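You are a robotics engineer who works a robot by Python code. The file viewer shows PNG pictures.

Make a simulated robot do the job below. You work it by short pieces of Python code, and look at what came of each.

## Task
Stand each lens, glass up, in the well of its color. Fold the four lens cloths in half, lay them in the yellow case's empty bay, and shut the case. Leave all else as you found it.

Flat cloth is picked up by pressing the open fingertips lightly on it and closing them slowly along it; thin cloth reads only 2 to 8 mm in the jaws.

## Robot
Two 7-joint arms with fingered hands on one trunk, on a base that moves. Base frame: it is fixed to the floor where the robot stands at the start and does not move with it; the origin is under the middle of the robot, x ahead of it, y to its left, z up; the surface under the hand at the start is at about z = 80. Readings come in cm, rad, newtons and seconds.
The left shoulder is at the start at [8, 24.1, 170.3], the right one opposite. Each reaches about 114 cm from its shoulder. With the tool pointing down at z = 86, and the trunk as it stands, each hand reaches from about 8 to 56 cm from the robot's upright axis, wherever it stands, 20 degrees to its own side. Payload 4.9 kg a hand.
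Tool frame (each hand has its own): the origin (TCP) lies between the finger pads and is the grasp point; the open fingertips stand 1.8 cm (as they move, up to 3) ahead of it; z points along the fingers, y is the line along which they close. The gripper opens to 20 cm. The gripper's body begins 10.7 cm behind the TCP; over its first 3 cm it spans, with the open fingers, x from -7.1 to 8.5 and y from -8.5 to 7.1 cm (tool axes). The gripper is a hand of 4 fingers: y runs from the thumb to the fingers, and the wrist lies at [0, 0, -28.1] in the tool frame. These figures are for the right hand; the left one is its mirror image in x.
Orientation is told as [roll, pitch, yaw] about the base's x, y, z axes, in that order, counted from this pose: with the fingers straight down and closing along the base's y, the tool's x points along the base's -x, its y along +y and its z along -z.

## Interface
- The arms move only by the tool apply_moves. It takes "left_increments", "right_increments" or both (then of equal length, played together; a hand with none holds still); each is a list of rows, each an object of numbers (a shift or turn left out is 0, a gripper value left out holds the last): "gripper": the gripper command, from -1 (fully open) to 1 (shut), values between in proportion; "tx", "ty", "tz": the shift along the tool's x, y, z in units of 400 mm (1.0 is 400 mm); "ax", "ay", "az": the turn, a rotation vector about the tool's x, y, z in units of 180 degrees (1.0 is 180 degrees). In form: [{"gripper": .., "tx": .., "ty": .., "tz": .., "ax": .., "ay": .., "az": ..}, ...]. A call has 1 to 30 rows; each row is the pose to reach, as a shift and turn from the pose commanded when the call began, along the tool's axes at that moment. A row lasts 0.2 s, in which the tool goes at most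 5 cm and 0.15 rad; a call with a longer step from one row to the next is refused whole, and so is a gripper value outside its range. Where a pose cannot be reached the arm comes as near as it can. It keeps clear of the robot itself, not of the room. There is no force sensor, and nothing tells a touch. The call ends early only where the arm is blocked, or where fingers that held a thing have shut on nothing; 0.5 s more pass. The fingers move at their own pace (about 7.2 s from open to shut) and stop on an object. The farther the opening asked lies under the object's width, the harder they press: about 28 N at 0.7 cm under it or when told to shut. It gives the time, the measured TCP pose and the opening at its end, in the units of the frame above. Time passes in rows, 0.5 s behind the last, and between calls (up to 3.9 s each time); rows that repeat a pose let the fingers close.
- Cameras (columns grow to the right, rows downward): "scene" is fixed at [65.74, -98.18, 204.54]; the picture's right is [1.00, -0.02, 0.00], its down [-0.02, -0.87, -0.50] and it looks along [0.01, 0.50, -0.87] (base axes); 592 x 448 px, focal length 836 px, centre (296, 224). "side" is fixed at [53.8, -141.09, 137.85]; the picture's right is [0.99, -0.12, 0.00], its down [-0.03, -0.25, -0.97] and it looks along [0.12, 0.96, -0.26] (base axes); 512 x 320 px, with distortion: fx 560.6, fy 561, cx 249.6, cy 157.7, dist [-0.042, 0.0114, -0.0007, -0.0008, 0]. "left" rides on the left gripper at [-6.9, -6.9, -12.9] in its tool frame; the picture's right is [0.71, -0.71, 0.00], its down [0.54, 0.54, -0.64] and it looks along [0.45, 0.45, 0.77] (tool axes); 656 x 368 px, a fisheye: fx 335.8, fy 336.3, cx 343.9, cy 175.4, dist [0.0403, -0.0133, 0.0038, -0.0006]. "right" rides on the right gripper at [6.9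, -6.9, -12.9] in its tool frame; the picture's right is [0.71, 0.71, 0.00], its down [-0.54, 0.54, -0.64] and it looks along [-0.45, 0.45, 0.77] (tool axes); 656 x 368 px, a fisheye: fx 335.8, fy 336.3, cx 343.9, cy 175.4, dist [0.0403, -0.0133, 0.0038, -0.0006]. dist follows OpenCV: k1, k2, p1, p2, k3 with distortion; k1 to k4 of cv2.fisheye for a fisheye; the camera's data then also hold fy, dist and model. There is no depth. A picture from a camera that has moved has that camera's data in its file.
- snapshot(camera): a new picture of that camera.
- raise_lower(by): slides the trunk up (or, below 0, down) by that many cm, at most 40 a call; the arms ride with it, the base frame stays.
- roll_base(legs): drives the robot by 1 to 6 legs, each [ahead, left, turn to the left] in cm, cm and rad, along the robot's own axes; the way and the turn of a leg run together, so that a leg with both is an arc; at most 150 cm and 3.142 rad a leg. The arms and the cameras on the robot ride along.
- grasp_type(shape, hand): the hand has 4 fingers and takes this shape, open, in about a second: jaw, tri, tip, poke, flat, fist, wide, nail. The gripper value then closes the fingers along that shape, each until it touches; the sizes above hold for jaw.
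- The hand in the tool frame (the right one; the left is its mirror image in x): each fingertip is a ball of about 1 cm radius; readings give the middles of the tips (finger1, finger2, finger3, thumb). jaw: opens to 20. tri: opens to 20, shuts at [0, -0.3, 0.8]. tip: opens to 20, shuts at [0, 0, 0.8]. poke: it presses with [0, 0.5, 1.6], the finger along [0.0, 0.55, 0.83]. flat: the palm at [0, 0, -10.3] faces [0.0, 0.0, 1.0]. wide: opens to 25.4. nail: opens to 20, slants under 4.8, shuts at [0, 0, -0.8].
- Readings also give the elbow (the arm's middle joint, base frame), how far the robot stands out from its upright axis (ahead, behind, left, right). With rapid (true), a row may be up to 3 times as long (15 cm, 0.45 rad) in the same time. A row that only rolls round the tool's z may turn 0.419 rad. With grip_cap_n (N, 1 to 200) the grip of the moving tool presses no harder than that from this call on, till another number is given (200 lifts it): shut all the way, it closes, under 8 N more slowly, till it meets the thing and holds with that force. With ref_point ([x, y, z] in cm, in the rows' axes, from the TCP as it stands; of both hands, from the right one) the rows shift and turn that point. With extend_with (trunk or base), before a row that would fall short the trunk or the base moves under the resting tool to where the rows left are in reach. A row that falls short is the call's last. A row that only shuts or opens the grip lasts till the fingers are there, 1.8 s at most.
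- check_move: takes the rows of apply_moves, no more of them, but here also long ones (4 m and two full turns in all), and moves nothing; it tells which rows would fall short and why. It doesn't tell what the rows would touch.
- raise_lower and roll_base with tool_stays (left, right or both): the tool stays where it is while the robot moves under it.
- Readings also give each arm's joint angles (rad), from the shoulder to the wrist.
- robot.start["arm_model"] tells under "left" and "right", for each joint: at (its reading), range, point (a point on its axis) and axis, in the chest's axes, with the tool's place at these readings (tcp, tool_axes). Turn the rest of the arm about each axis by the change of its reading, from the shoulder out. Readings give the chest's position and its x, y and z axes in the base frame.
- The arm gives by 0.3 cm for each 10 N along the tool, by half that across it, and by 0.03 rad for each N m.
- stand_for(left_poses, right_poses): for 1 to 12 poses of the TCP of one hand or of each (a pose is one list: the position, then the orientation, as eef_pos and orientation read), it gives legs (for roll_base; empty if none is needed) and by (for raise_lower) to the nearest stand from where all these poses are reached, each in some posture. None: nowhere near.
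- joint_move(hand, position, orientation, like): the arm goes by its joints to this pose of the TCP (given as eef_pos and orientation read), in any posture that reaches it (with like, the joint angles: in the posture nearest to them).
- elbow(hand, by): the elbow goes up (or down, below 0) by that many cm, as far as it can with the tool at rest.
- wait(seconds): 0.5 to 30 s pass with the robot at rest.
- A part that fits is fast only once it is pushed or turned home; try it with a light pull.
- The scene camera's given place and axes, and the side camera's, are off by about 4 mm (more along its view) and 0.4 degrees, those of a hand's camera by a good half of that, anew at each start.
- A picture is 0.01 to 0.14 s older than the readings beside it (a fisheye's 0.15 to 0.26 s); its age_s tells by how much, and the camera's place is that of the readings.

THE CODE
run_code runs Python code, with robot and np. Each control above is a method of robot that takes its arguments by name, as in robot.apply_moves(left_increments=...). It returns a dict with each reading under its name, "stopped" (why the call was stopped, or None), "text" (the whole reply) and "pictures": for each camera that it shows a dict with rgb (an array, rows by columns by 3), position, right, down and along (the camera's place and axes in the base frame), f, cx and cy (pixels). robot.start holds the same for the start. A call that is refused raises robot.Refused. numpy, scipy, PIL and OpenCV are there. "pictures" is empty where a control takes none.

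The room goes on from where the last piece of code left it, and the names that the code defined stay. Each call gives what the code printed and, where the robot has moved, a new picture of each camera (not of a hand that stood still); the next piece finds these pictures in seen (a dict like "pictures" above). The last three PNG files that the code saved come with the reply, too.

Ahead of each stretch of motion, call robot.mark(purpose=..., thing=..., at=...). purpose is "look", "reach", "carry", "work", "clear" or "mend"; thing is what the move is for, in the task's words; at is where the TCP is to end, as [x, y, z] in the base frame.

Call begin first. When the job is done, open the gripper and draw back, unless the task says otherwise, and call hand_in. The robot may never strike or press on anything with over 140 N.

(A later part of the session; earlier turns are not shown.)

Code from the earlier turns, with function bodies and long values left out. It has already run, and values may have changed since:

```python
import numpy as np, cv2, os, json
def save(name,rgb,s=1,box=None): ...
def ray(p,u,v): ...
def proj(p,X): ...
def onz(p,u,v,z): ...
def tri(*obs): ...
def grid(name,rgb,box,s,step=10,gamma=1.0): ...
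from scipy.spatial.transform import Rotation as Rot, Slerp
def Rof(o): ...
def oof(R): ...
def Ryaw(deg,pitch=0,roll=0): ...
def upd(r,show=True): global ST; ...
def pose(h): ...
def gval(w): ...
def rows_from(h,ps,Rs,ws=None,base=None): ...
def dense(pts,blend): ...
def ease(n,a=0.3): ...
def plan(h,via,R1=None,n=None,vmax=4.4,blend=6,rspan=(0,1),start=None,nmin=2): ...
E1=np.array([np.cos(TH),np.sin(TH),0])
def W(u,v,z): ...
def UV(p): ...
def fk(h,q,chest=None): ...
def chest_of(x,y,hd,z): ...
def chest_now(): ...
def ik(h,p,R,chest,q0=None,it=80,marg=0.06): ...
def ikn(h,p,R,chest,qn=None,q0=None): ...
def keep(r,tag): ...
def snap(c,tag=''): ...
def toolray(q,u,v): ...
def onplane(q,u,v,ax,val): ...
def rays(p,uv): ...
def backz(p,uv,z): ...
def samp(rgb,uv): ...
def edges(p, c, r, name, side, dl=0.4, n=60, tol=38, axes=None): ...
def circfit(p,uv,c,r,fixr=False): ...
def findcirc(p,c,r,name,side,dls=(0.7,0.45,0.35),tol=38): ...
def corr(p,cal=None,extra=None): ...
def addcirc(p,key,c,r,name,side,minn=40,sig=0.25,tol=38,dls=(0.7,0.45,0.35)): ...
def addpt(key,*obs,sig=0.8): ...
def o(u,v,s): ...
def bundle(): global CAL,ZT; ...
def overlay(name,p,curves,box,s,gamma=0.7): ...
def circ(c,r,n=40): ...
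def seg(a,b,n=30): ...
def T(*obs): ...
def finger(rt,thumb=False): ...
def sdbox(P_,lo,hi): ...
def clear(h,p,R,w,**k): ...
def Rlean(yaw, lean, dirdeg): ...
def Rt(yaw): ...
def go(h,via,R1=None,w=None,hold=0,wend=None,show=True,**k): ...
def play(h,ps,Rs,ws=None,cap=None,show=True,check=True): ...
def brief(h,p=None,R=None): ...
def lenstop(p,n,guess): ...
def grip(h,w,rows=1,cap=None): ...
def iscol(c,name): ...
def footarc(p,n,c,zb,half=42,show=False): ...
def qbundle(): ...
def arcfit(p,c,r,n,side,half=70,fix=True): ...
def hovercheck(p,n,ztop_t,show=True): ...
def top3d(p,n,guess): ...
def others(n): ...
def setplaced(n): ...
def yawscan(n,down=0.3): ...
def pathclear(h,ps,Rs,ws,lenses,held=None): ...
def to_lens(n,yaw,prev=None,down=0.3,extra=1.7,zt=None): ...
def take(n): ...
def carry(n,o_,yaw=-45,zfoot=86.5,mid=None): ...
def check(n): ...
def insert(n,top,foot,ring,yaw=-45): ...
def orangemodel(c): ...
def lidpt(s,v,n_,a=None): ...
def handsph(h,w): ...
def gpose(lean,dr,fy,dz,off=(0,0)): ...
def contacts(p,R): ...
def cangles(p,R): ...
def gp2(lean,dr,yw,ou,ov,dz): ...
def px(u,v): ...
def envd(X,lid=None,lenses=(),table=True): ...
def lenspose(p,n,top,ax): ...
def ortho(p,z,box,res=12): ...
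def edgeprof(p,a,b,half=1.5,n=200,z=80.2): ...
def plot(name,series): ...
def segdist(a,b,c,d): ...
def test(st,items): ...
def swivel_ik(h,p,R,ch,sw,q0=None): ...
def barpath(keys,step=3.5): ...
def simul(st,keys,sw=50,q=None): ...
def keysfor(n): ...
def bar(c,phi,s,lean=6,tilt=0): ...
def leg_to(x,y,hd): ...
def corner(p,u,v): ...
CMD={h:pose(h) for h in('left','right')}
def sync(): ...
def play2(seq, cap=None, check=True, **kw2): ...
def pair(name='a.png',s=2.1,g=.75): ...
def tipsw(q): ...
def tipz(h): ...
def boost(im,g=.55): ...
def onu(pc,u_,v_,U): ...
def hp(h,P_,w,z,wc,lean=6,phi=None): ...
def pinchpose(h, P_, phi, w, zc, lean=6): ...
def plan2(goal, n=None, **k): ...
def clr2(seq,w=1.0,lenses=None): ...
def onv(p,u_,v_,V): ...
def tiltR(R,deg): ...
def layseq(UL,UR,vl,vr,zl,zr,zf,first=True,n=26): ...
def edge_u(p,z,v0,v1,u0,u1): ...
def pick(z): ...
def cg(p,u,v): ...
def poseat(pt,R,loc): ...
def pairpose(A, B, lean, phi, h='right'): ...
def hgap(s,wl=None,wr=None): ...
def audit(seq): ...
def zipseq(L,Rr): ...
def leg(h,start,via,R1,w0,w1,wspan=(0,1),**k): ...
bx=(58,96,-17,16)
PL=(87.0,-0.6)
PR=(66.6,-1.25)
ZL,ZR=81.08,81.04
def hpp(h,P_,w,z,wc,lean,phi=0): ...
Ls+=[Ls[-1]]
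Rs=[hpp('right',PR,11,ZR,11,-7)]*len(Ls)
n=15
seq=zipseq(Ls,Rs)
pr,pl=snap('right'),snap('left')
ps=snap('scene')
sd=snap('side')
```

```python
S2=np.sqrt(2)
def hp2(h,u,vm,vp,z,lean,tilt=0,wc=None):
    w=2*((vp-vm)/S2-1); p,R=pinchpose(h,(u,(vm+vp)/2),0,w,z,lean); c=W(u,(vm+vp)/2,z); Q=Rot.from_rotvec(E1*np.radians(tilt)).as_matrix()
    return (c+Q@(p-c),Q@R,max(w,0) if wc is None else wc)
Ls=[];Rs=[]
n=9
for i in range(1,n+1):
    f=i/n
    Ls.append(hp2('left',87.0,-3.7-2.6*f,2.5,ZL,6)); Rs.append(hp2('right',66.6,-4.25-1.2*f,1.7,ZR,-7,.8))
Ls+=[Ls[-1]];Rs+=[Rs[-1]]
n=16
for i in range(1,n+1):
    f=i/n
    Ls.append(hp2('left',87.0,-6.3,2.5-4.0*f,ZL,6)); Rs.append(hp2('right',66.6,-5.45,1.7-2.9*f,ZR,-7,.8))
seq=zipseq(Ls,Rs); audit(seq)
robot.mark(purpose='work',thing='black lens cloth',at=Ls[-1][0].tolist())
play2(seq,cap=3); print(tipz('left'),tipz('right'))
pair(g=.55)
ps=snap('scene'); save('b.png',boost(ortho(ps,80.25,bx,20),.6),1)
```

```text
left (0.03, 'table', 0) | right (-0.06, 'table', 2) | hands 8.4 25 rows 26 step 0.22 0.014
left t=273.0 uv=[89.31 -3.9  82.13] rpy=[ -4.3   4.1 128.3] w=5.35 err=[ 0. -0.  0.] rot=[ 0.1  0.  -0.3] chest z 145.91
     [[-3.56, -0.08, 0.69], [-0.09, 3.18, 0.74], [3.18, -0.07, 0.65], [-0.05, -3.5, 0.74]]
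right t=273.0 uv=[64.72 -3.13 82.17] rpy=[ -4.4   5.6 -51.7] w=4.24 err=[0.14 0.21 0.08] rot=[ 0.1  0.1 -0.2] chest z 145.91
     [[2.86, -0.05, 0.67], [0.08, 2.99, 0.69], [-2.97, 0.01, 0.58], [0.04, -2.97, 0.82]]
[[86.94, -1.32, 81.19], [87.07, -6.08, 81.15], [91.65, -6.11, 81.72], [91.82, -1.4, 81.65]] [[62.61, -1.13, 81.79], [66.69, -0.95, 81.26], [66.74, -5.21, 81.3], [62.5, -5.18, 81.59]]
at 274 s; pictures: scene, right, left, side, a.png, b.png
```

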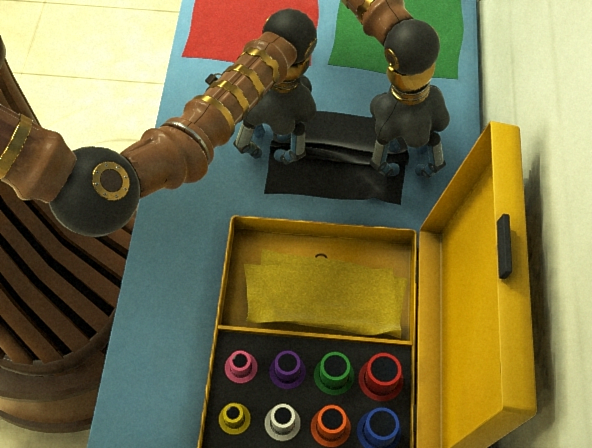

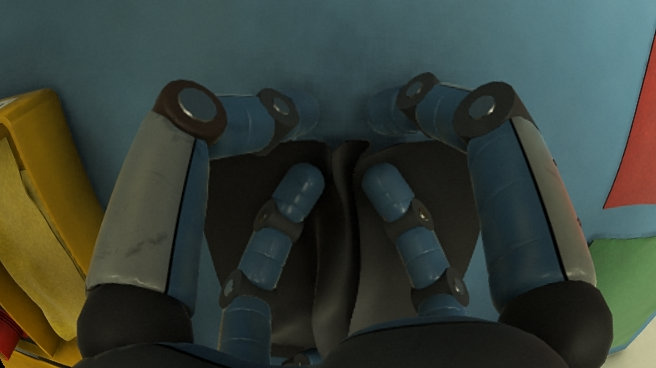

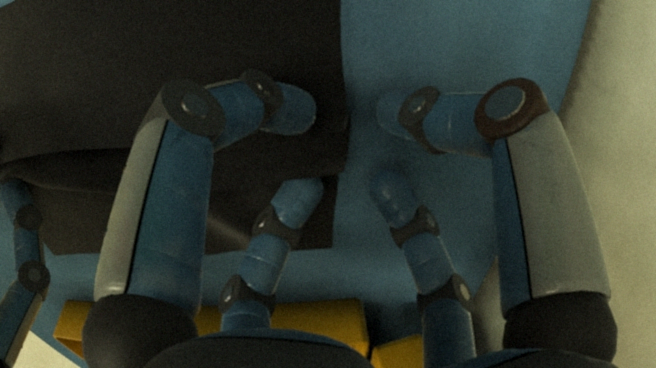

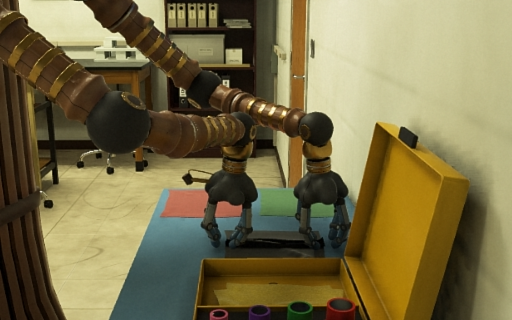

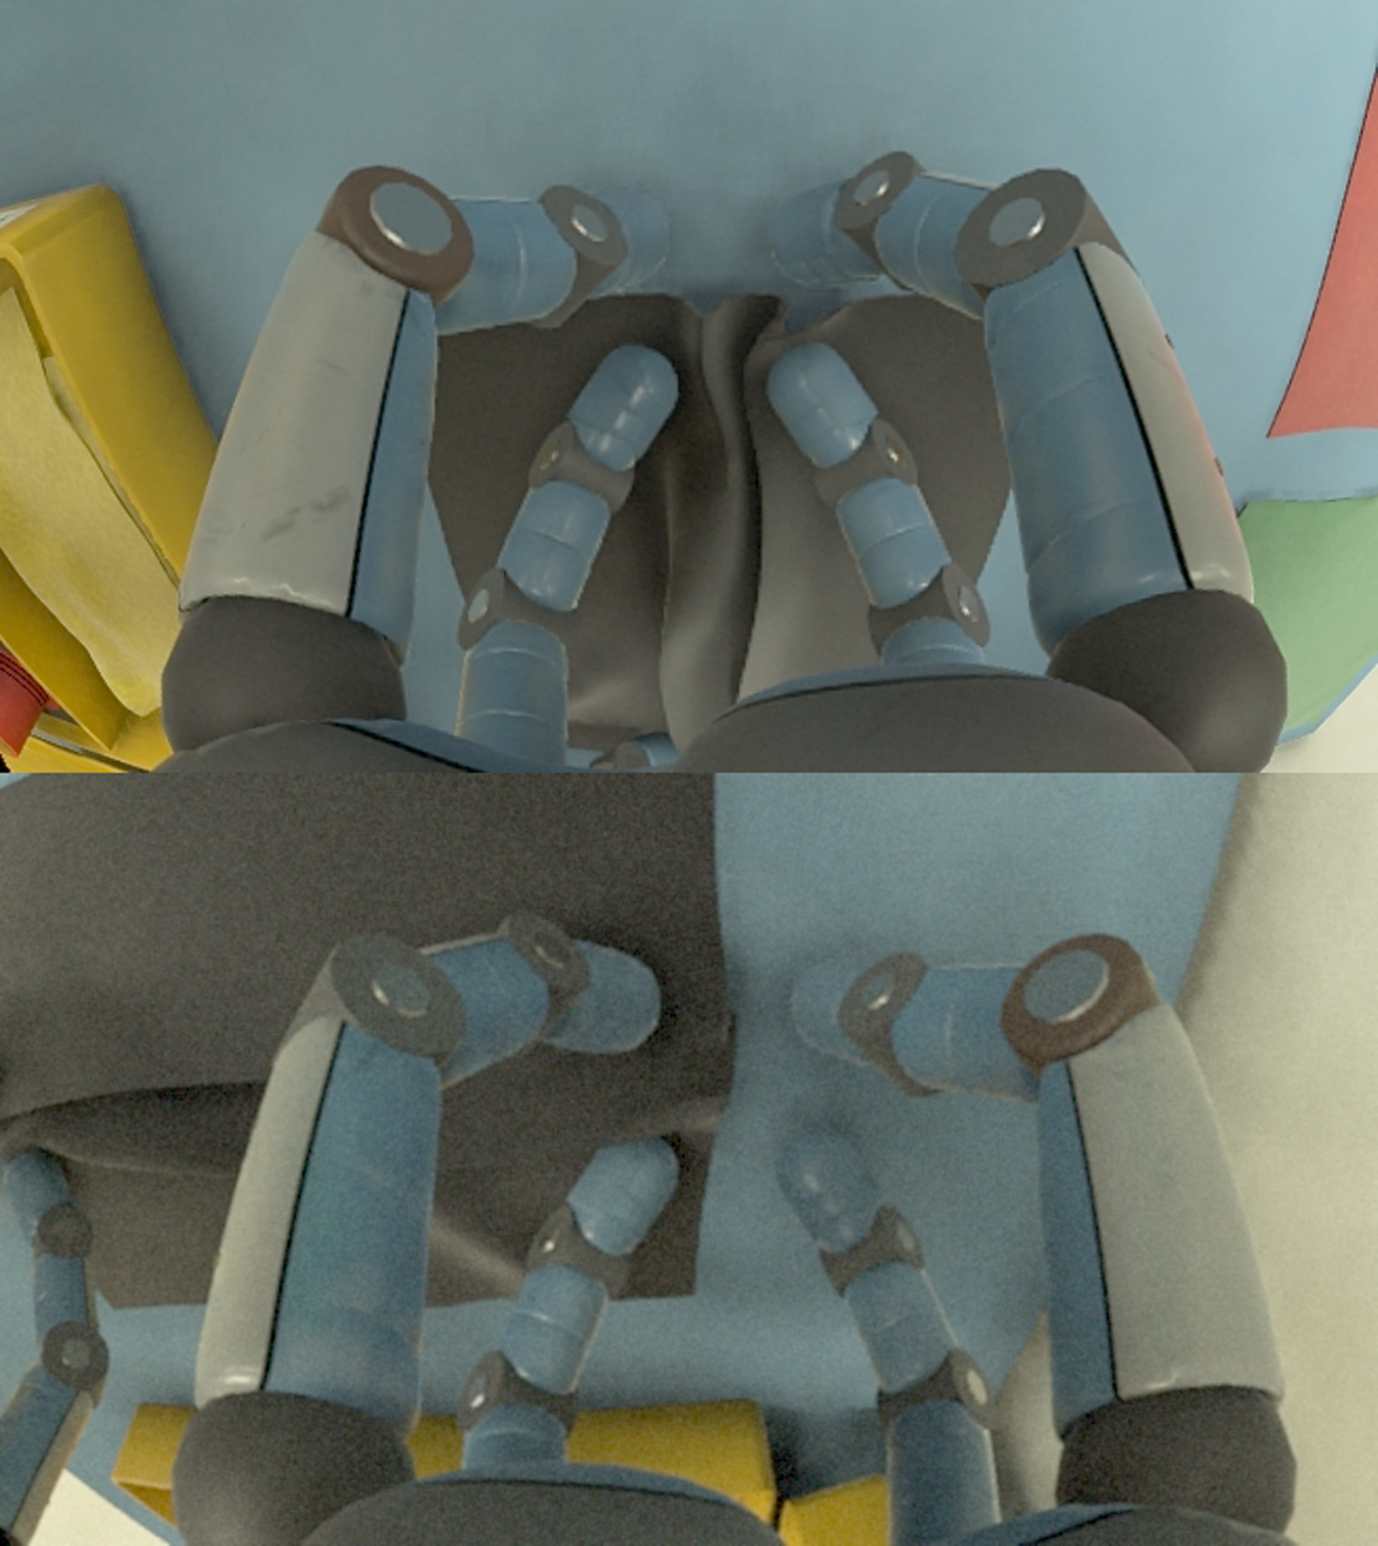

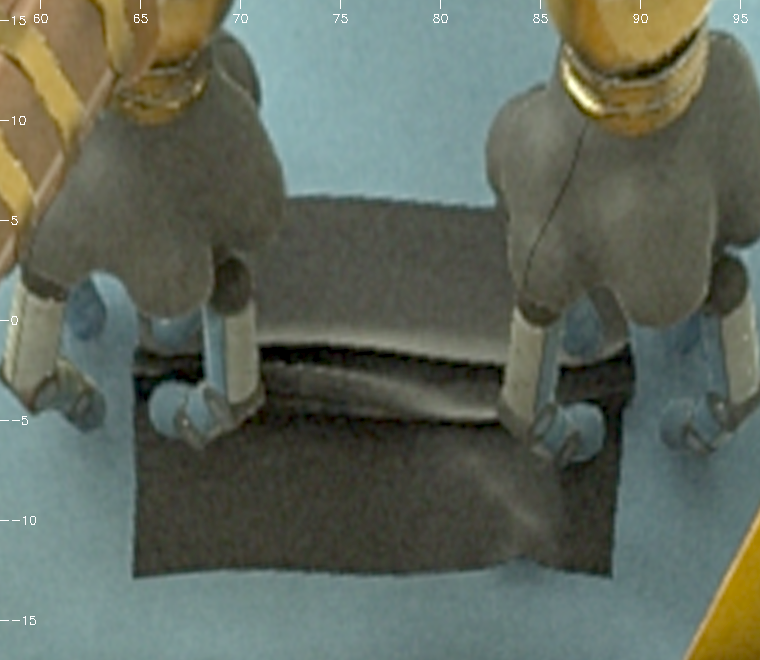

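```python
Ls=[];Rs=[]
n=14
for i in range(1,n+1):
    f=i/n
    Ls.append(hp2('left',87.0,-6.3,-1.5+6.7*f,ZL,6)); Rs.append(hp2('right',66.6,-5.45,-1.2+6.2*f,ZR,-7,.8+.4*f))
Ls+=[Ls[-1]];Rs+=[Rs[-1]]
for dz in (.4,.8):
    Ls.append(hp2('left',87.0,-6.3,5.2,ZL+dz,6)); Rs.append(hp2('right',66.6,-5.45,5.0,ZR+dz,-7,1.2))
n=16
for i in range(1,n+1):
    f=i/n
    Ls.append(hp2('left',87.0+.6*f,-6.3+3.5*f,5.2-3.0*f,ZL+.9,6+3*f)); Rs.append(hp2('right',66.6,-5.45+2.65*f,5.0-2.8*f,ZR+.9,-7-2*f,1.2))
seq=zipseq(Ls,Rs); audit(seq)
robot.mark(purpose='mend',thing='black lens cloth',at=Ls[-1][0].tolist())
play2(seq,cap=3); print(tipz('left'),tipz('right'))
pr,pl=snap('right'),snap('left')
save('a.png',np.hstack([boost(ortho(p,80.25,bx,20),.5) for p in (pr,pl)]),1)
ps=snap('scene'); save('b.png',boost(ortho(ps,80.25,bx,20),.6),1)
```

```text
left (0.03, 'table', 0) | right (-0.12, 'table', 13) | hands 6.9 32 rows 33 step 0.4 0.003
left t=282.0 uv=[90.01 -0.25 83.12] rpy=[ -6.2   6.1 128.2] w=5.29 err=[ 0.07  0.05 -0.04] rot=[ 0.1  0.3 -0.2] chest z 145.87
     [[-3.53, -0.02, 0.82], [0.02, 3.54, 0.76], [3.47, -0.01, 0.81], [0.03, -3.6, 0.84]]
right t=282.0 uv=[64.23 -0.28 83.13] rpy=[ -5.5   7.3 -51.7] w=5.1 err=[-0.03  0.04  0.01] rot=[ 0.1  0.  -0.1] chest z 145.87
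     [[3.4, 0.04, 0.81], [-0.01, 3.51, 0.88], [-3.47, 0.0, 0.8], [0.03, -3.47, 0.8]]
[[87.69, 2.27, 81.94], [87.66, -2.76, 81.99], [92.56, -2.71, 82.69], [92.68, 2.26, 82.68]] [[61.76, 2.16, 82.76], [66.55, 2.21, 81.93], [66.52, -2.72, 81.9], [61.65, -2.7, 82.67]]
at 282 s; pictures: scene, right, left, side, a.png, b.png
```

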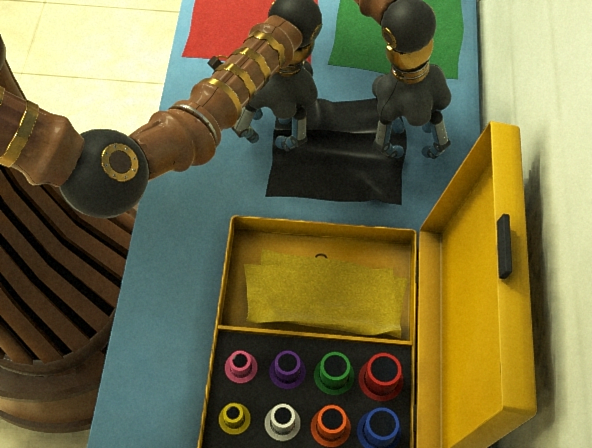

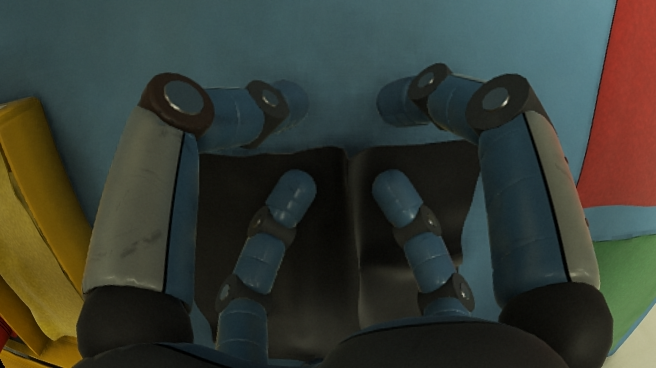

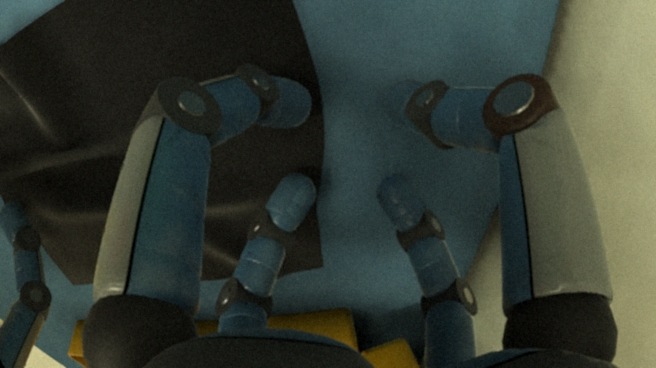

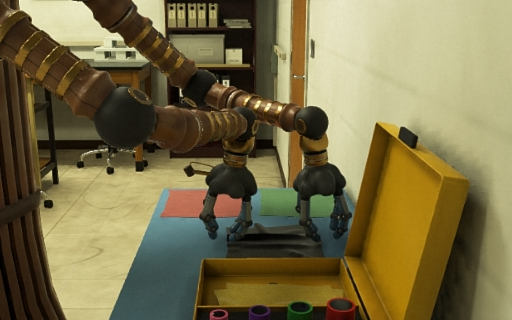

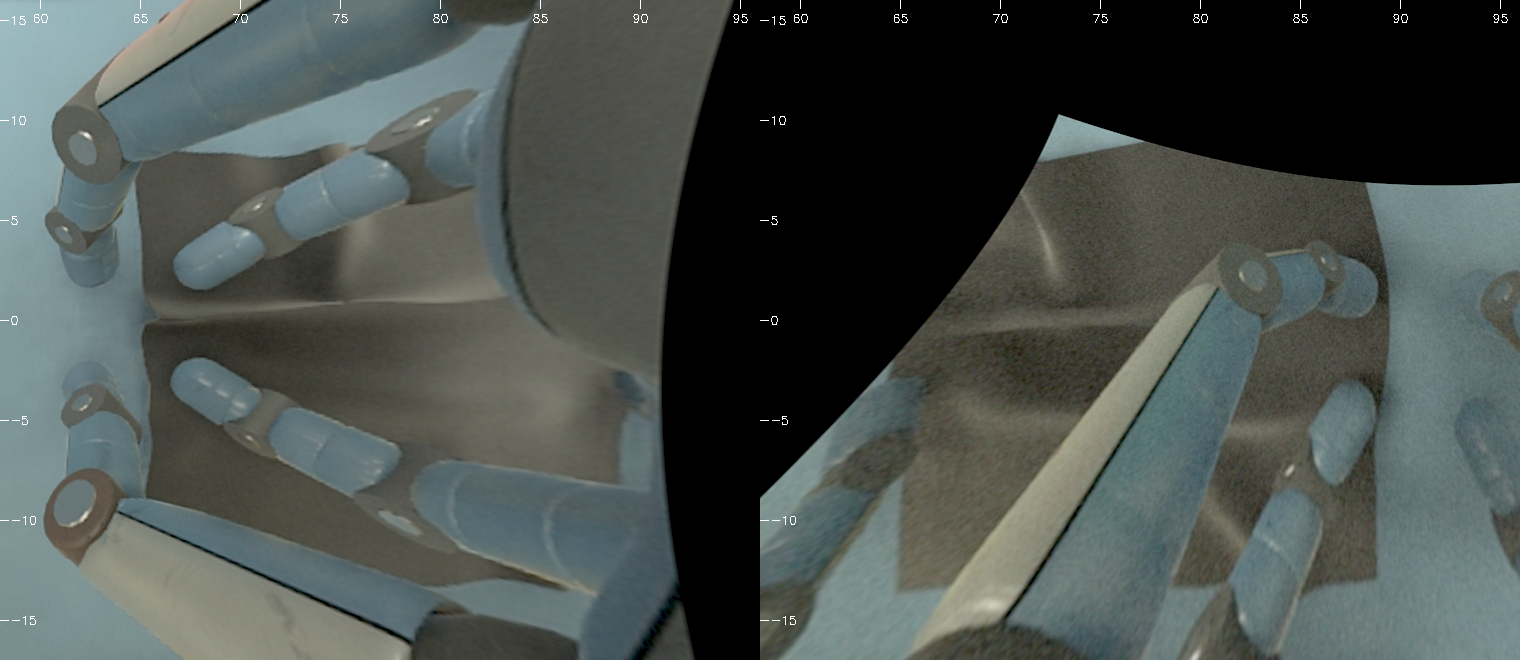

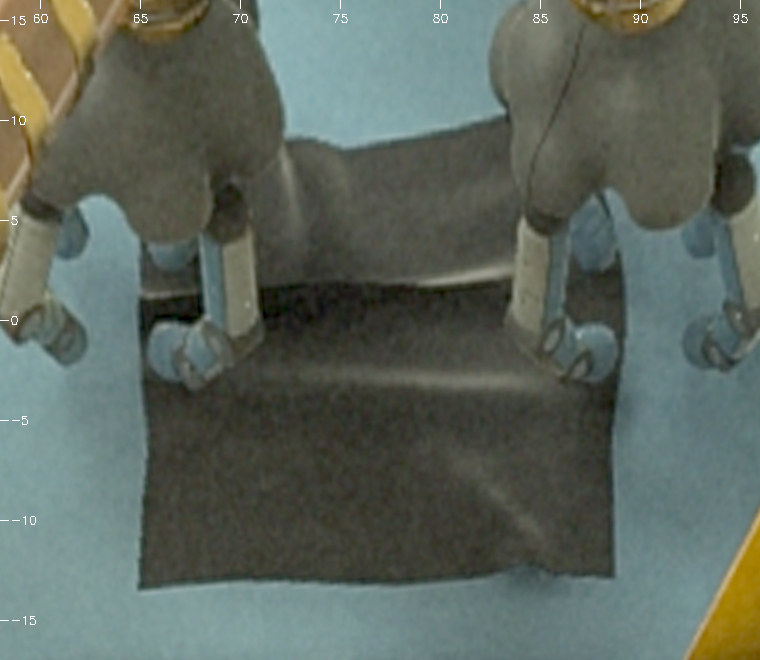

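```python
def hp3(h,u,vm,vp,zm,zp,lean,wc=None):
    s=np.hypot(vp-vm,zp-zm); t=np.degrees(np.arctan2(zp-zm,vp-vm)); c=(vm+vp)/2
    return hp2(h,u,c-s/2,c+s/2,(zm+zp)/2,lean,t,wc)
ZL,ZR=81.06,81.02
UL_,UR_=87.2,67.1
Ls=[];Rs=[]
for f in (.4,.8,1,1):
    Ls.append(hp3('left',87.6-.4*f,-2.8-.6*f,2.2+.6*f,81.98-(81.98-ZL)*f,81.98-(81.98-ZL-.08)*f,9)); Rs.append(hp3('right',66.6+.5*f,-2.8-.8*f,2.2+.4*f,81.94-(81.94-ZR)*f,81.94-(81.94-ZR-.08)*f,-9))
n=10
for i in range(1,n+1):
    f=i/n
    Ls.append(hp3('left',UL_,-3.4-1.5*f,2.8,ZL,ZL+.08,9)); Rs.append(hp3('right',UR_,-3.6-3.4*f,2.6,ZR,ZR+.08,-9))
Ls+=[Ls[-1]];Rs+=[Rs[-1]]
Ls.append(hp3('left',UL_,-4.9,2.8,ZL+.1,ZL+.6,9)); Rs.append(hp3('right',UR_,-7.0,2.6,ZR+.1,ZR+.6,-9))
n=11
for i in range(1,n+1):
    f=i/n
    Ls.append(hp3('left',UL_,-4.9,2.8-2.7*f,ZL+.3,ZL+.65,9)); Rs.append(hp3('right',UR_,-7.0,2.6-4.6*f,ZR+.3,ZR+.65,-9))
seq=zipseq(Ls,Rs); audit(seq)
robot.mark(purpose='mend',thing='black lens cloth',at=Ls[-1][0].tolist())
play2(seq,cap=3); print(tipz('left'),tipz('right'))
bx=(58,96,-19,16)
def views(bx,z=80.25,g=.5):
    pr,pl=snap('right'),snap('left')
    save('a.png',np.hstack([boost(ortho(p,z,bx,20),g) for p in (pr,pl)]),1)
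    ps=snap('scene'); save('b.png',boost(ortho(ps,z,bx,20),g+.1),1)
views(bx)
```

```text
left (0.01, 'table', 2) | right (-0.03, 'table', 2) | hands 6.1 26 rows 27 step 0.33 0.054
left t=287.9 uv=[89.57 -2.45 82.72] rpy=[ -9.    3.5 128.3] w=5.35 err=[0.02 0.04 0.01] rot=[-0.1  0.2  0.2] chest z 145.89
     [[-3.44, -0.03, 0.7], [-0.04, 3.28, 0.69], [3.39, 0.04, 0.69], [0.0, -3.5, 0.66]]
right t=287.9 uv=[64.75 -4.57 82.71] rpy=[ -3.5   9.2 -51.3] w=5.29 err=[0.   0.01 0.04] rot=[ 0.1 -0.  -0. ] chest z 145.89
     [[3.4, 0.04, 0.81], [0.04, 3.72, 0.82], [-3.6, 0.03, 0.78], [0.03, -3.47, 0.8]]
[[87.29, 0.07, 81.82], [87.36, -4.67, 81.53], [92.02, -4.84, 82.24], [92.11, 0.05, 82.62]] [[62.28, -2.11, 82.45], [67.2, -1.83, 81.68], [67.17, -7.01, 81.36], [62.18, -6.97, 82.14]]
at 288 s; pictures: scene, right, left, side, a.png, b.png
```

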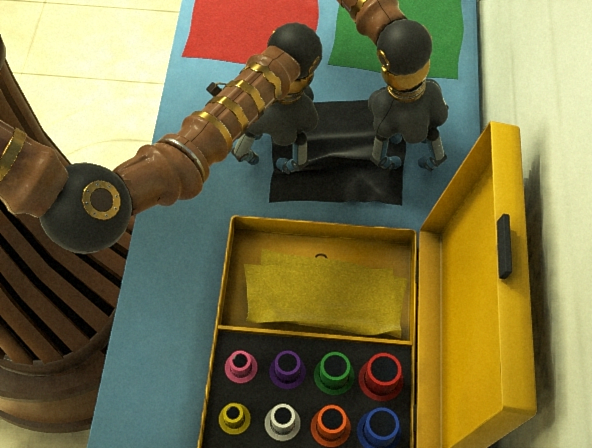

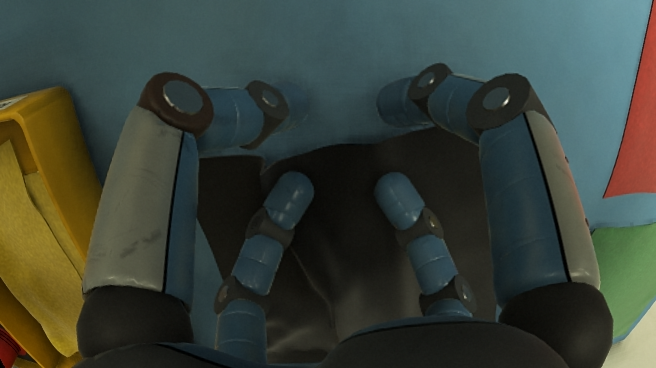

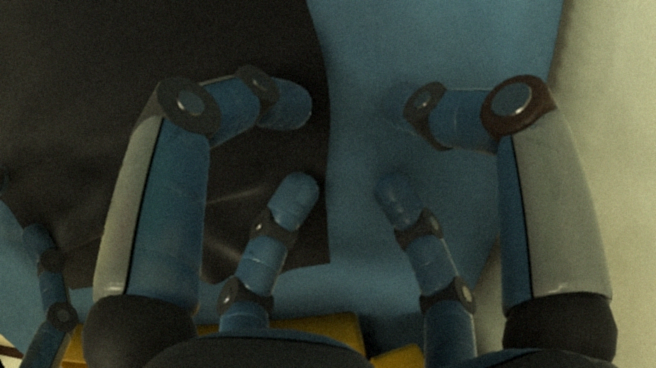

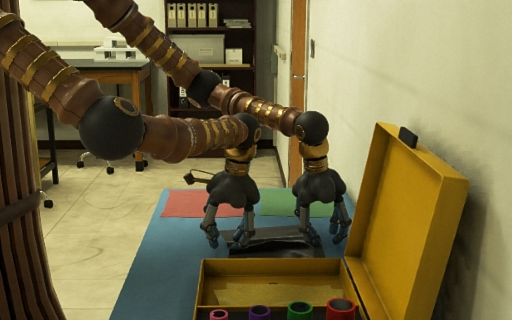

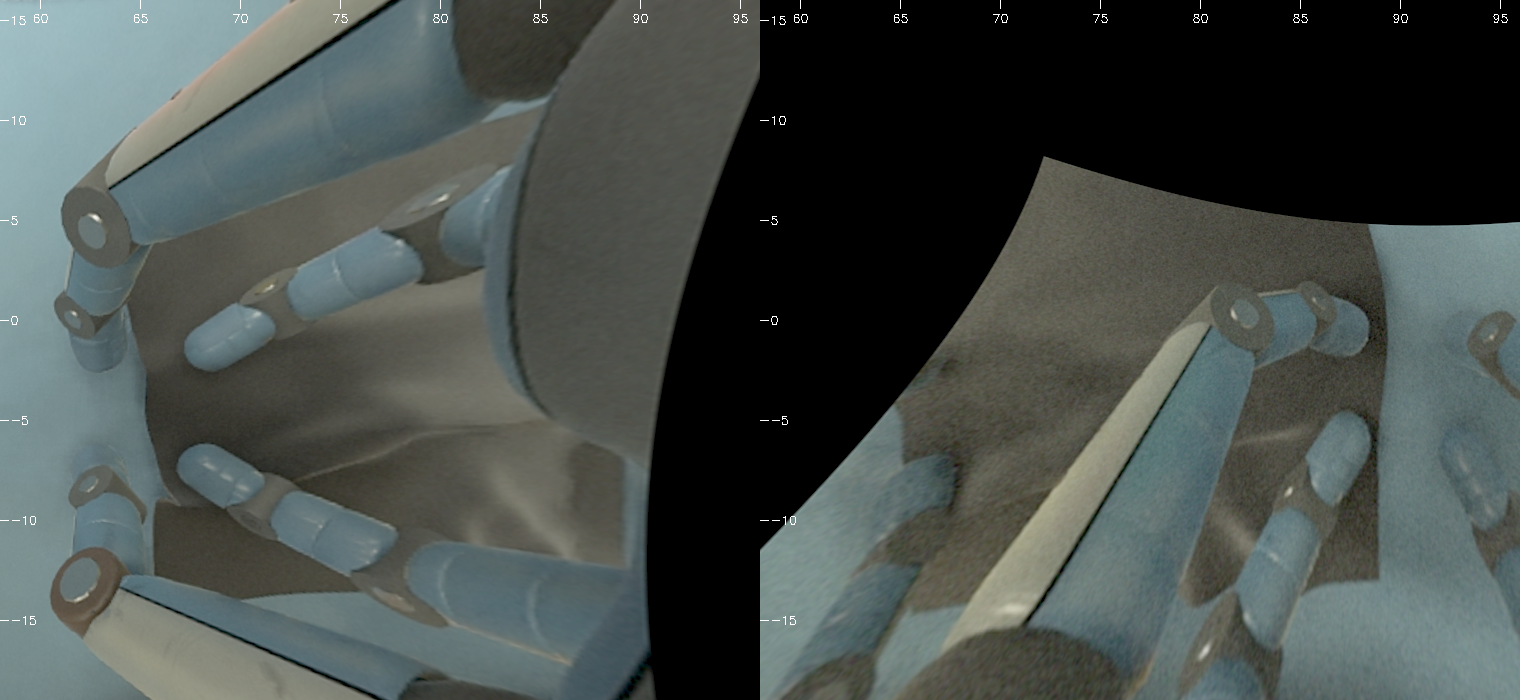

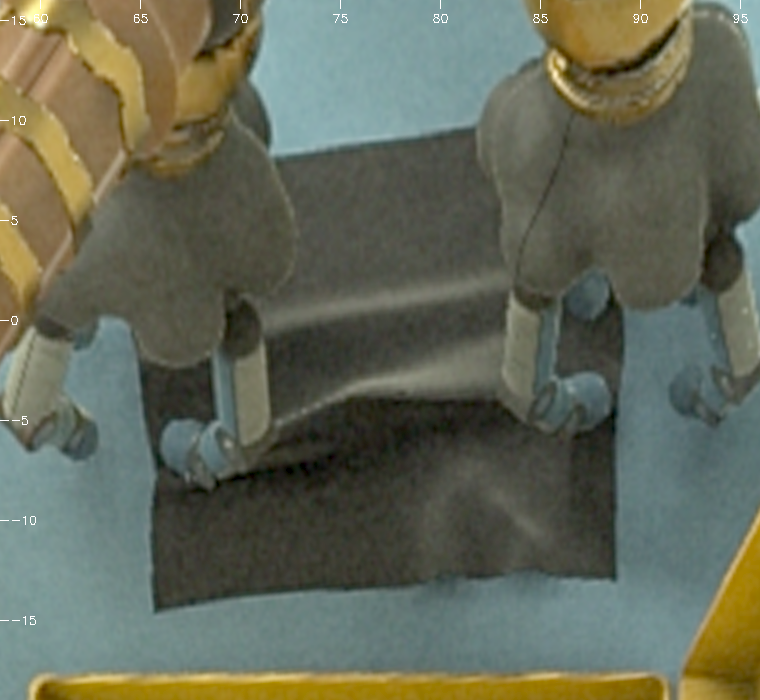

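```python
Ls=[];Rs=[]
cL,cR=-1.3,-4.85
for f,dz in ((.5,.6),(1,.5),(1,.2),(1,0),(1,0)):
    c=-2.4+(cL+2.4)*f; Ls.append(hp3('left',UL_,c-2.5,c+2.5,ZL+dz,ZL+dz,9))
    c=-4.5+(cR+4.5)*f; Rs.append(hp3('right',UR_,c-2.55,c+2.55,ZR+dz,ZR+dz+.03,-9))
n=9
for i in range(1,n+1):
    a=2.5-1.0*i/n
    Ls.append(hp3('left',UL_,cL-a,cL+a,ZL,ZL,9)); Rs.append(hp3('right',UR_,cR-a,cR+a,ZR,ZR+.03,-9))
seq=zipseq(Ls,Rs); audit(seq)
robot.mark(purpose='reach',thing='black lens cloth',at=Ls[-1][0].tolist())
play2(seq,cap=3); print(tipz('left'),tipz('right'))
views(bx); pair('c.png',g=.55)
```

```text
left (0.01, 'table', 3) | right (-0.03, 'table', 3) | hands 4.5 13 rows 14 step 0.65 0.07
left t=291.2 uv=[88.59 -1.28 82.13] rpy=[ -6.2   6.4 128.4] w=2.54 err=[0.03 0.02 0.05] rot=[-0.2  0.1  0. ] chest z 145.91
     [[-2.28, -0.02, 0.72], [-0.01, 1.96, 0.69], [1.94, 0.06, 0.7], [-0.03, -1.96, 0.72]]
right t=291.2 uv=[65.79 -4.81 82.11] rpy=[ -6.3   6.8 -51.7] w=2.43 err=[0.04 0.05 0.05] rot=[-0.1  0.3 -0. ] chest z 145.91
     [[1.9, 0.08, 0.69], [-0.04, 2.01, 0.74], [-1.97, 0.03, 0.72], [0.01, -1.86, 0.75]]
[[87.12, 0.35, 81.17], [87.32, -2.66, 81.24], [90.01, -2.69, 81.65], [90.04, 0.13, 81.63]] [[64.4, -3.41, 81.65], [67.1, -3.41, 81.16], [67.06, -6.18, 81.16], [64.36, -6.11, 81.57]]
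at 291 s; pictures: scene, right, left, side, a.png, b.png, c.png
```

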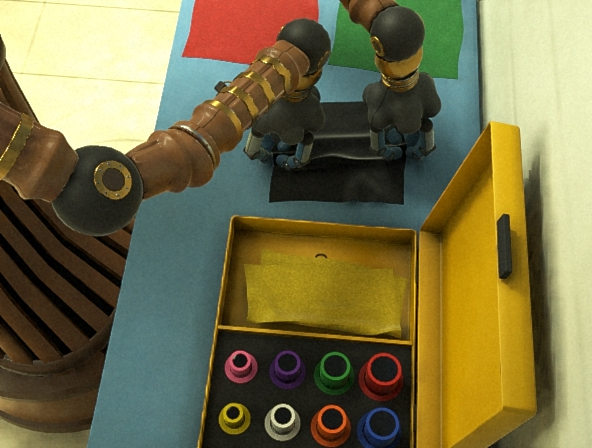

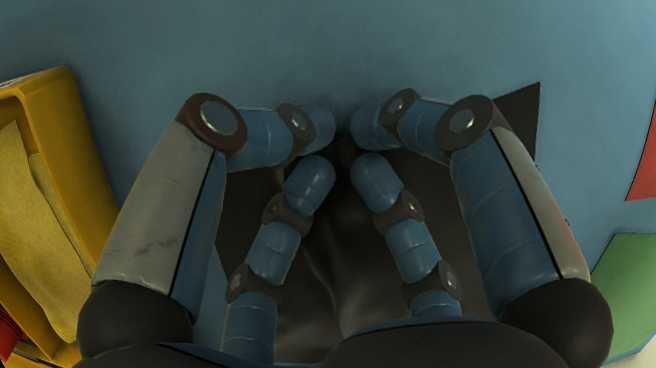

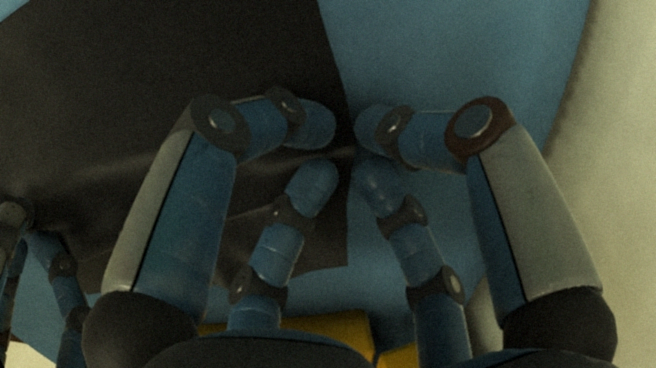

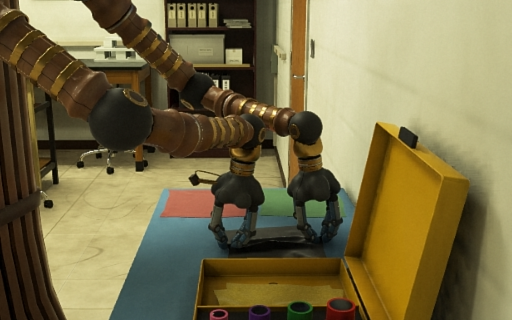

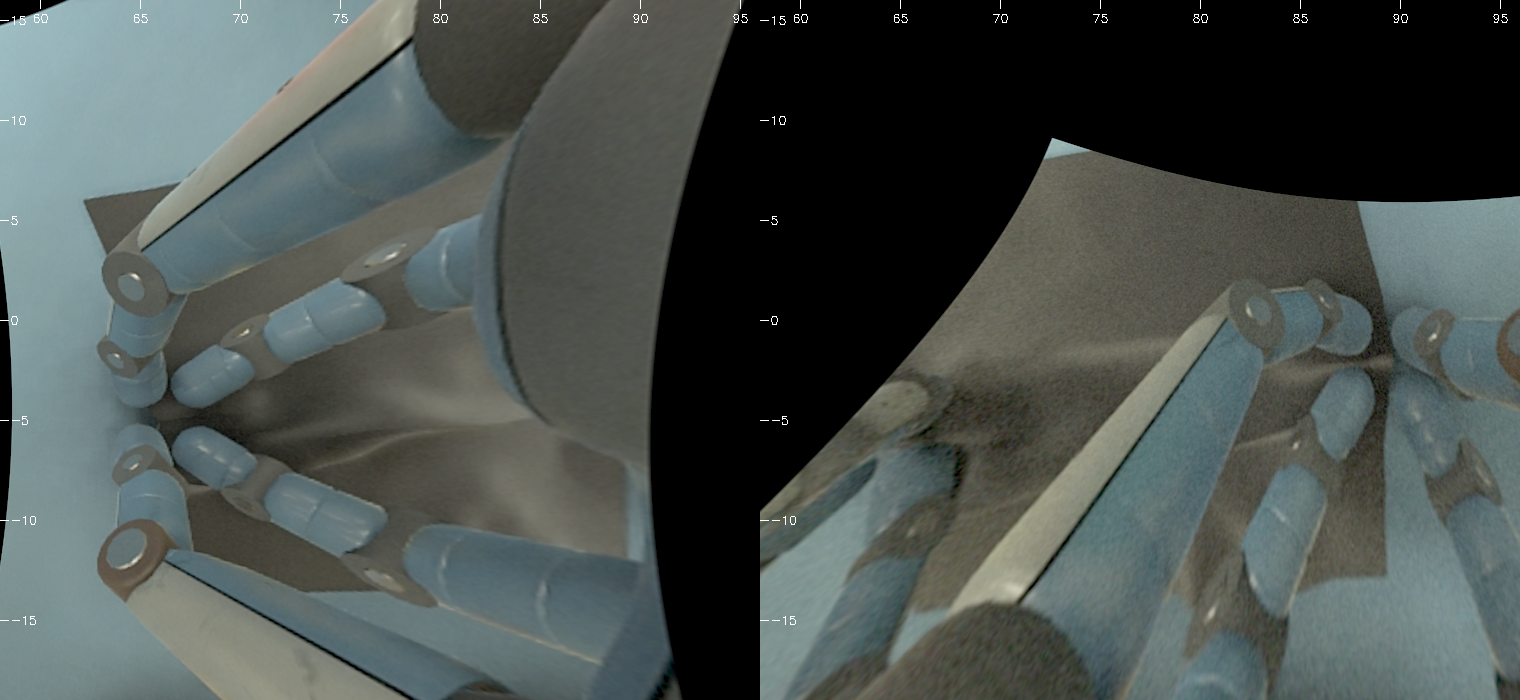

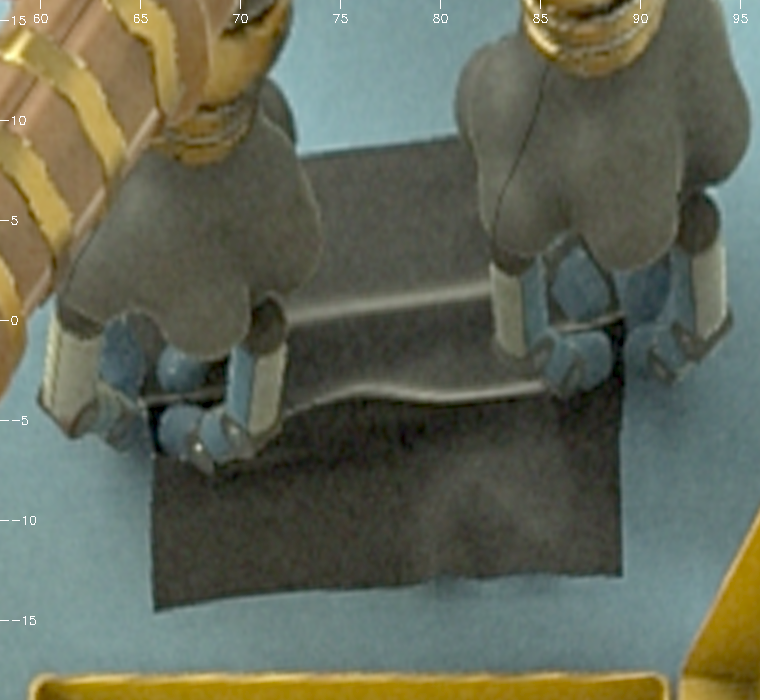

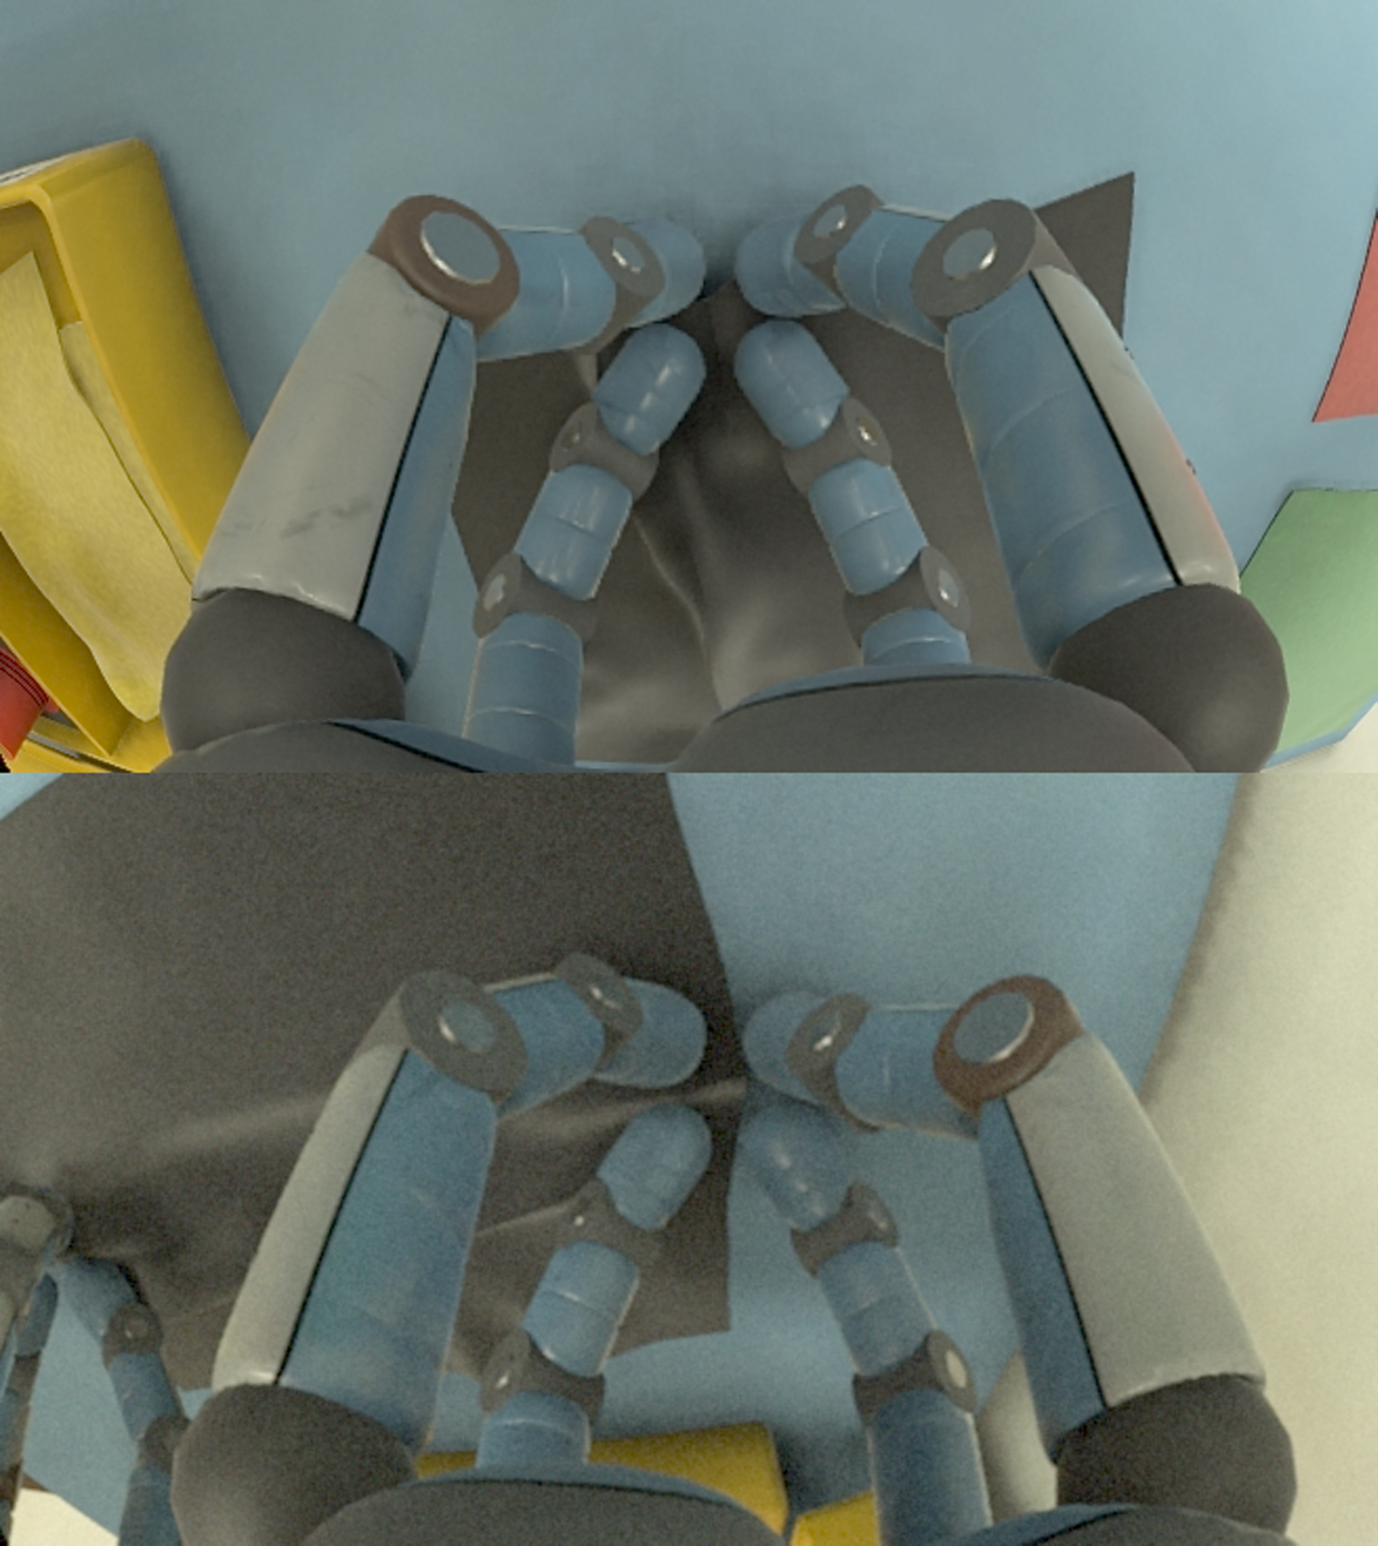

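```python
Ls=[];Rs=[]
for a,wc in ((1.4,1.9),(1.3,1.55),(1.2,1.2),(1.12,.6),(1.1,0),(1.1,0),(1.1,0),(1.1,0),(1.1,0)):
    Ls.append(hp3('left',UL_,cL-a,cL+a,ZL,ZL,9,wc)); Rs.append(hp3('right',UR_,cR-a,cR+a,ZR,ZR+.03,-9,wc))
for dz in (.3,.8,1.5,2.3,3.1,3.7,4):
    f=dz/4
    Ls.append(hp3('left',UL_+.05*f,cL-1.1-1.2*f,cL+1.1-1.2*f,ZL+dz,ZL+dz,9,0)); Rs.append(hp3('right',UR_,cR-1.1,cR+1.1,ZR+dz,ZR+dz+.03,-9+3*f,0))
seq=zipseq(Ls,Rs); audit(seq)
robot.mark(purpose='work',thing='black lens cloth',at=Ls[-1][0].tolist())
play2(seq,cap=3); print(tipz('left'),tipz('right'))
pair('c.png',g=.55)
ps=snap('scene'); save('b.png',boost(ortho(ps,80.25,bx,20),.6),1)
```

```text
left (0.01, 'table', 1) | right (-0.03, 'table', 1) | hands 3.8 4 rows 16 step 0.84 0.01
left t=295.5 uv=[88.26 -2.46 86.02] rpy=[ -6.3   6.5 128.5] w=0.95 err=[ 0.05  0.04 -0.  ] rot=[-0.2 -0.   0.2] chest z 145.92
     [[-1.46, -0.09, 0.75], [0.24, 1.26, 0.67], [1.21, -0.11, 0.77], [0.04, -1.17, 0.69]]
right t=295.5 uv=[66.1  -4.78 85.94] rpy=[ -3.6   4.9 -51.4] w=0.95 err=[ 0.01  0.09 -0.01] rot=[ 0.1 -0.   0. ] chest z 145.92
     [[1.35, 0.09, 0.82], [0.05, 1.38, 0.82], [-1.3, -0.16, 0.69], [0.04, -1.33, 0.67]]
[[87.42, -1.37, 85.12], [87.66, -3.52, 85.25], [89.31, -3.24, 85.41], [89.21, -1.66, 85.47]] [[65.13, -3.75, 85.23], [66.95, -3.75, 85.04], [66.83, -5.8, 85.15], [65.07, -5.68, 85.36]]
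at 295 s; pictures: scene, right, left, side, c.png, b.png
```

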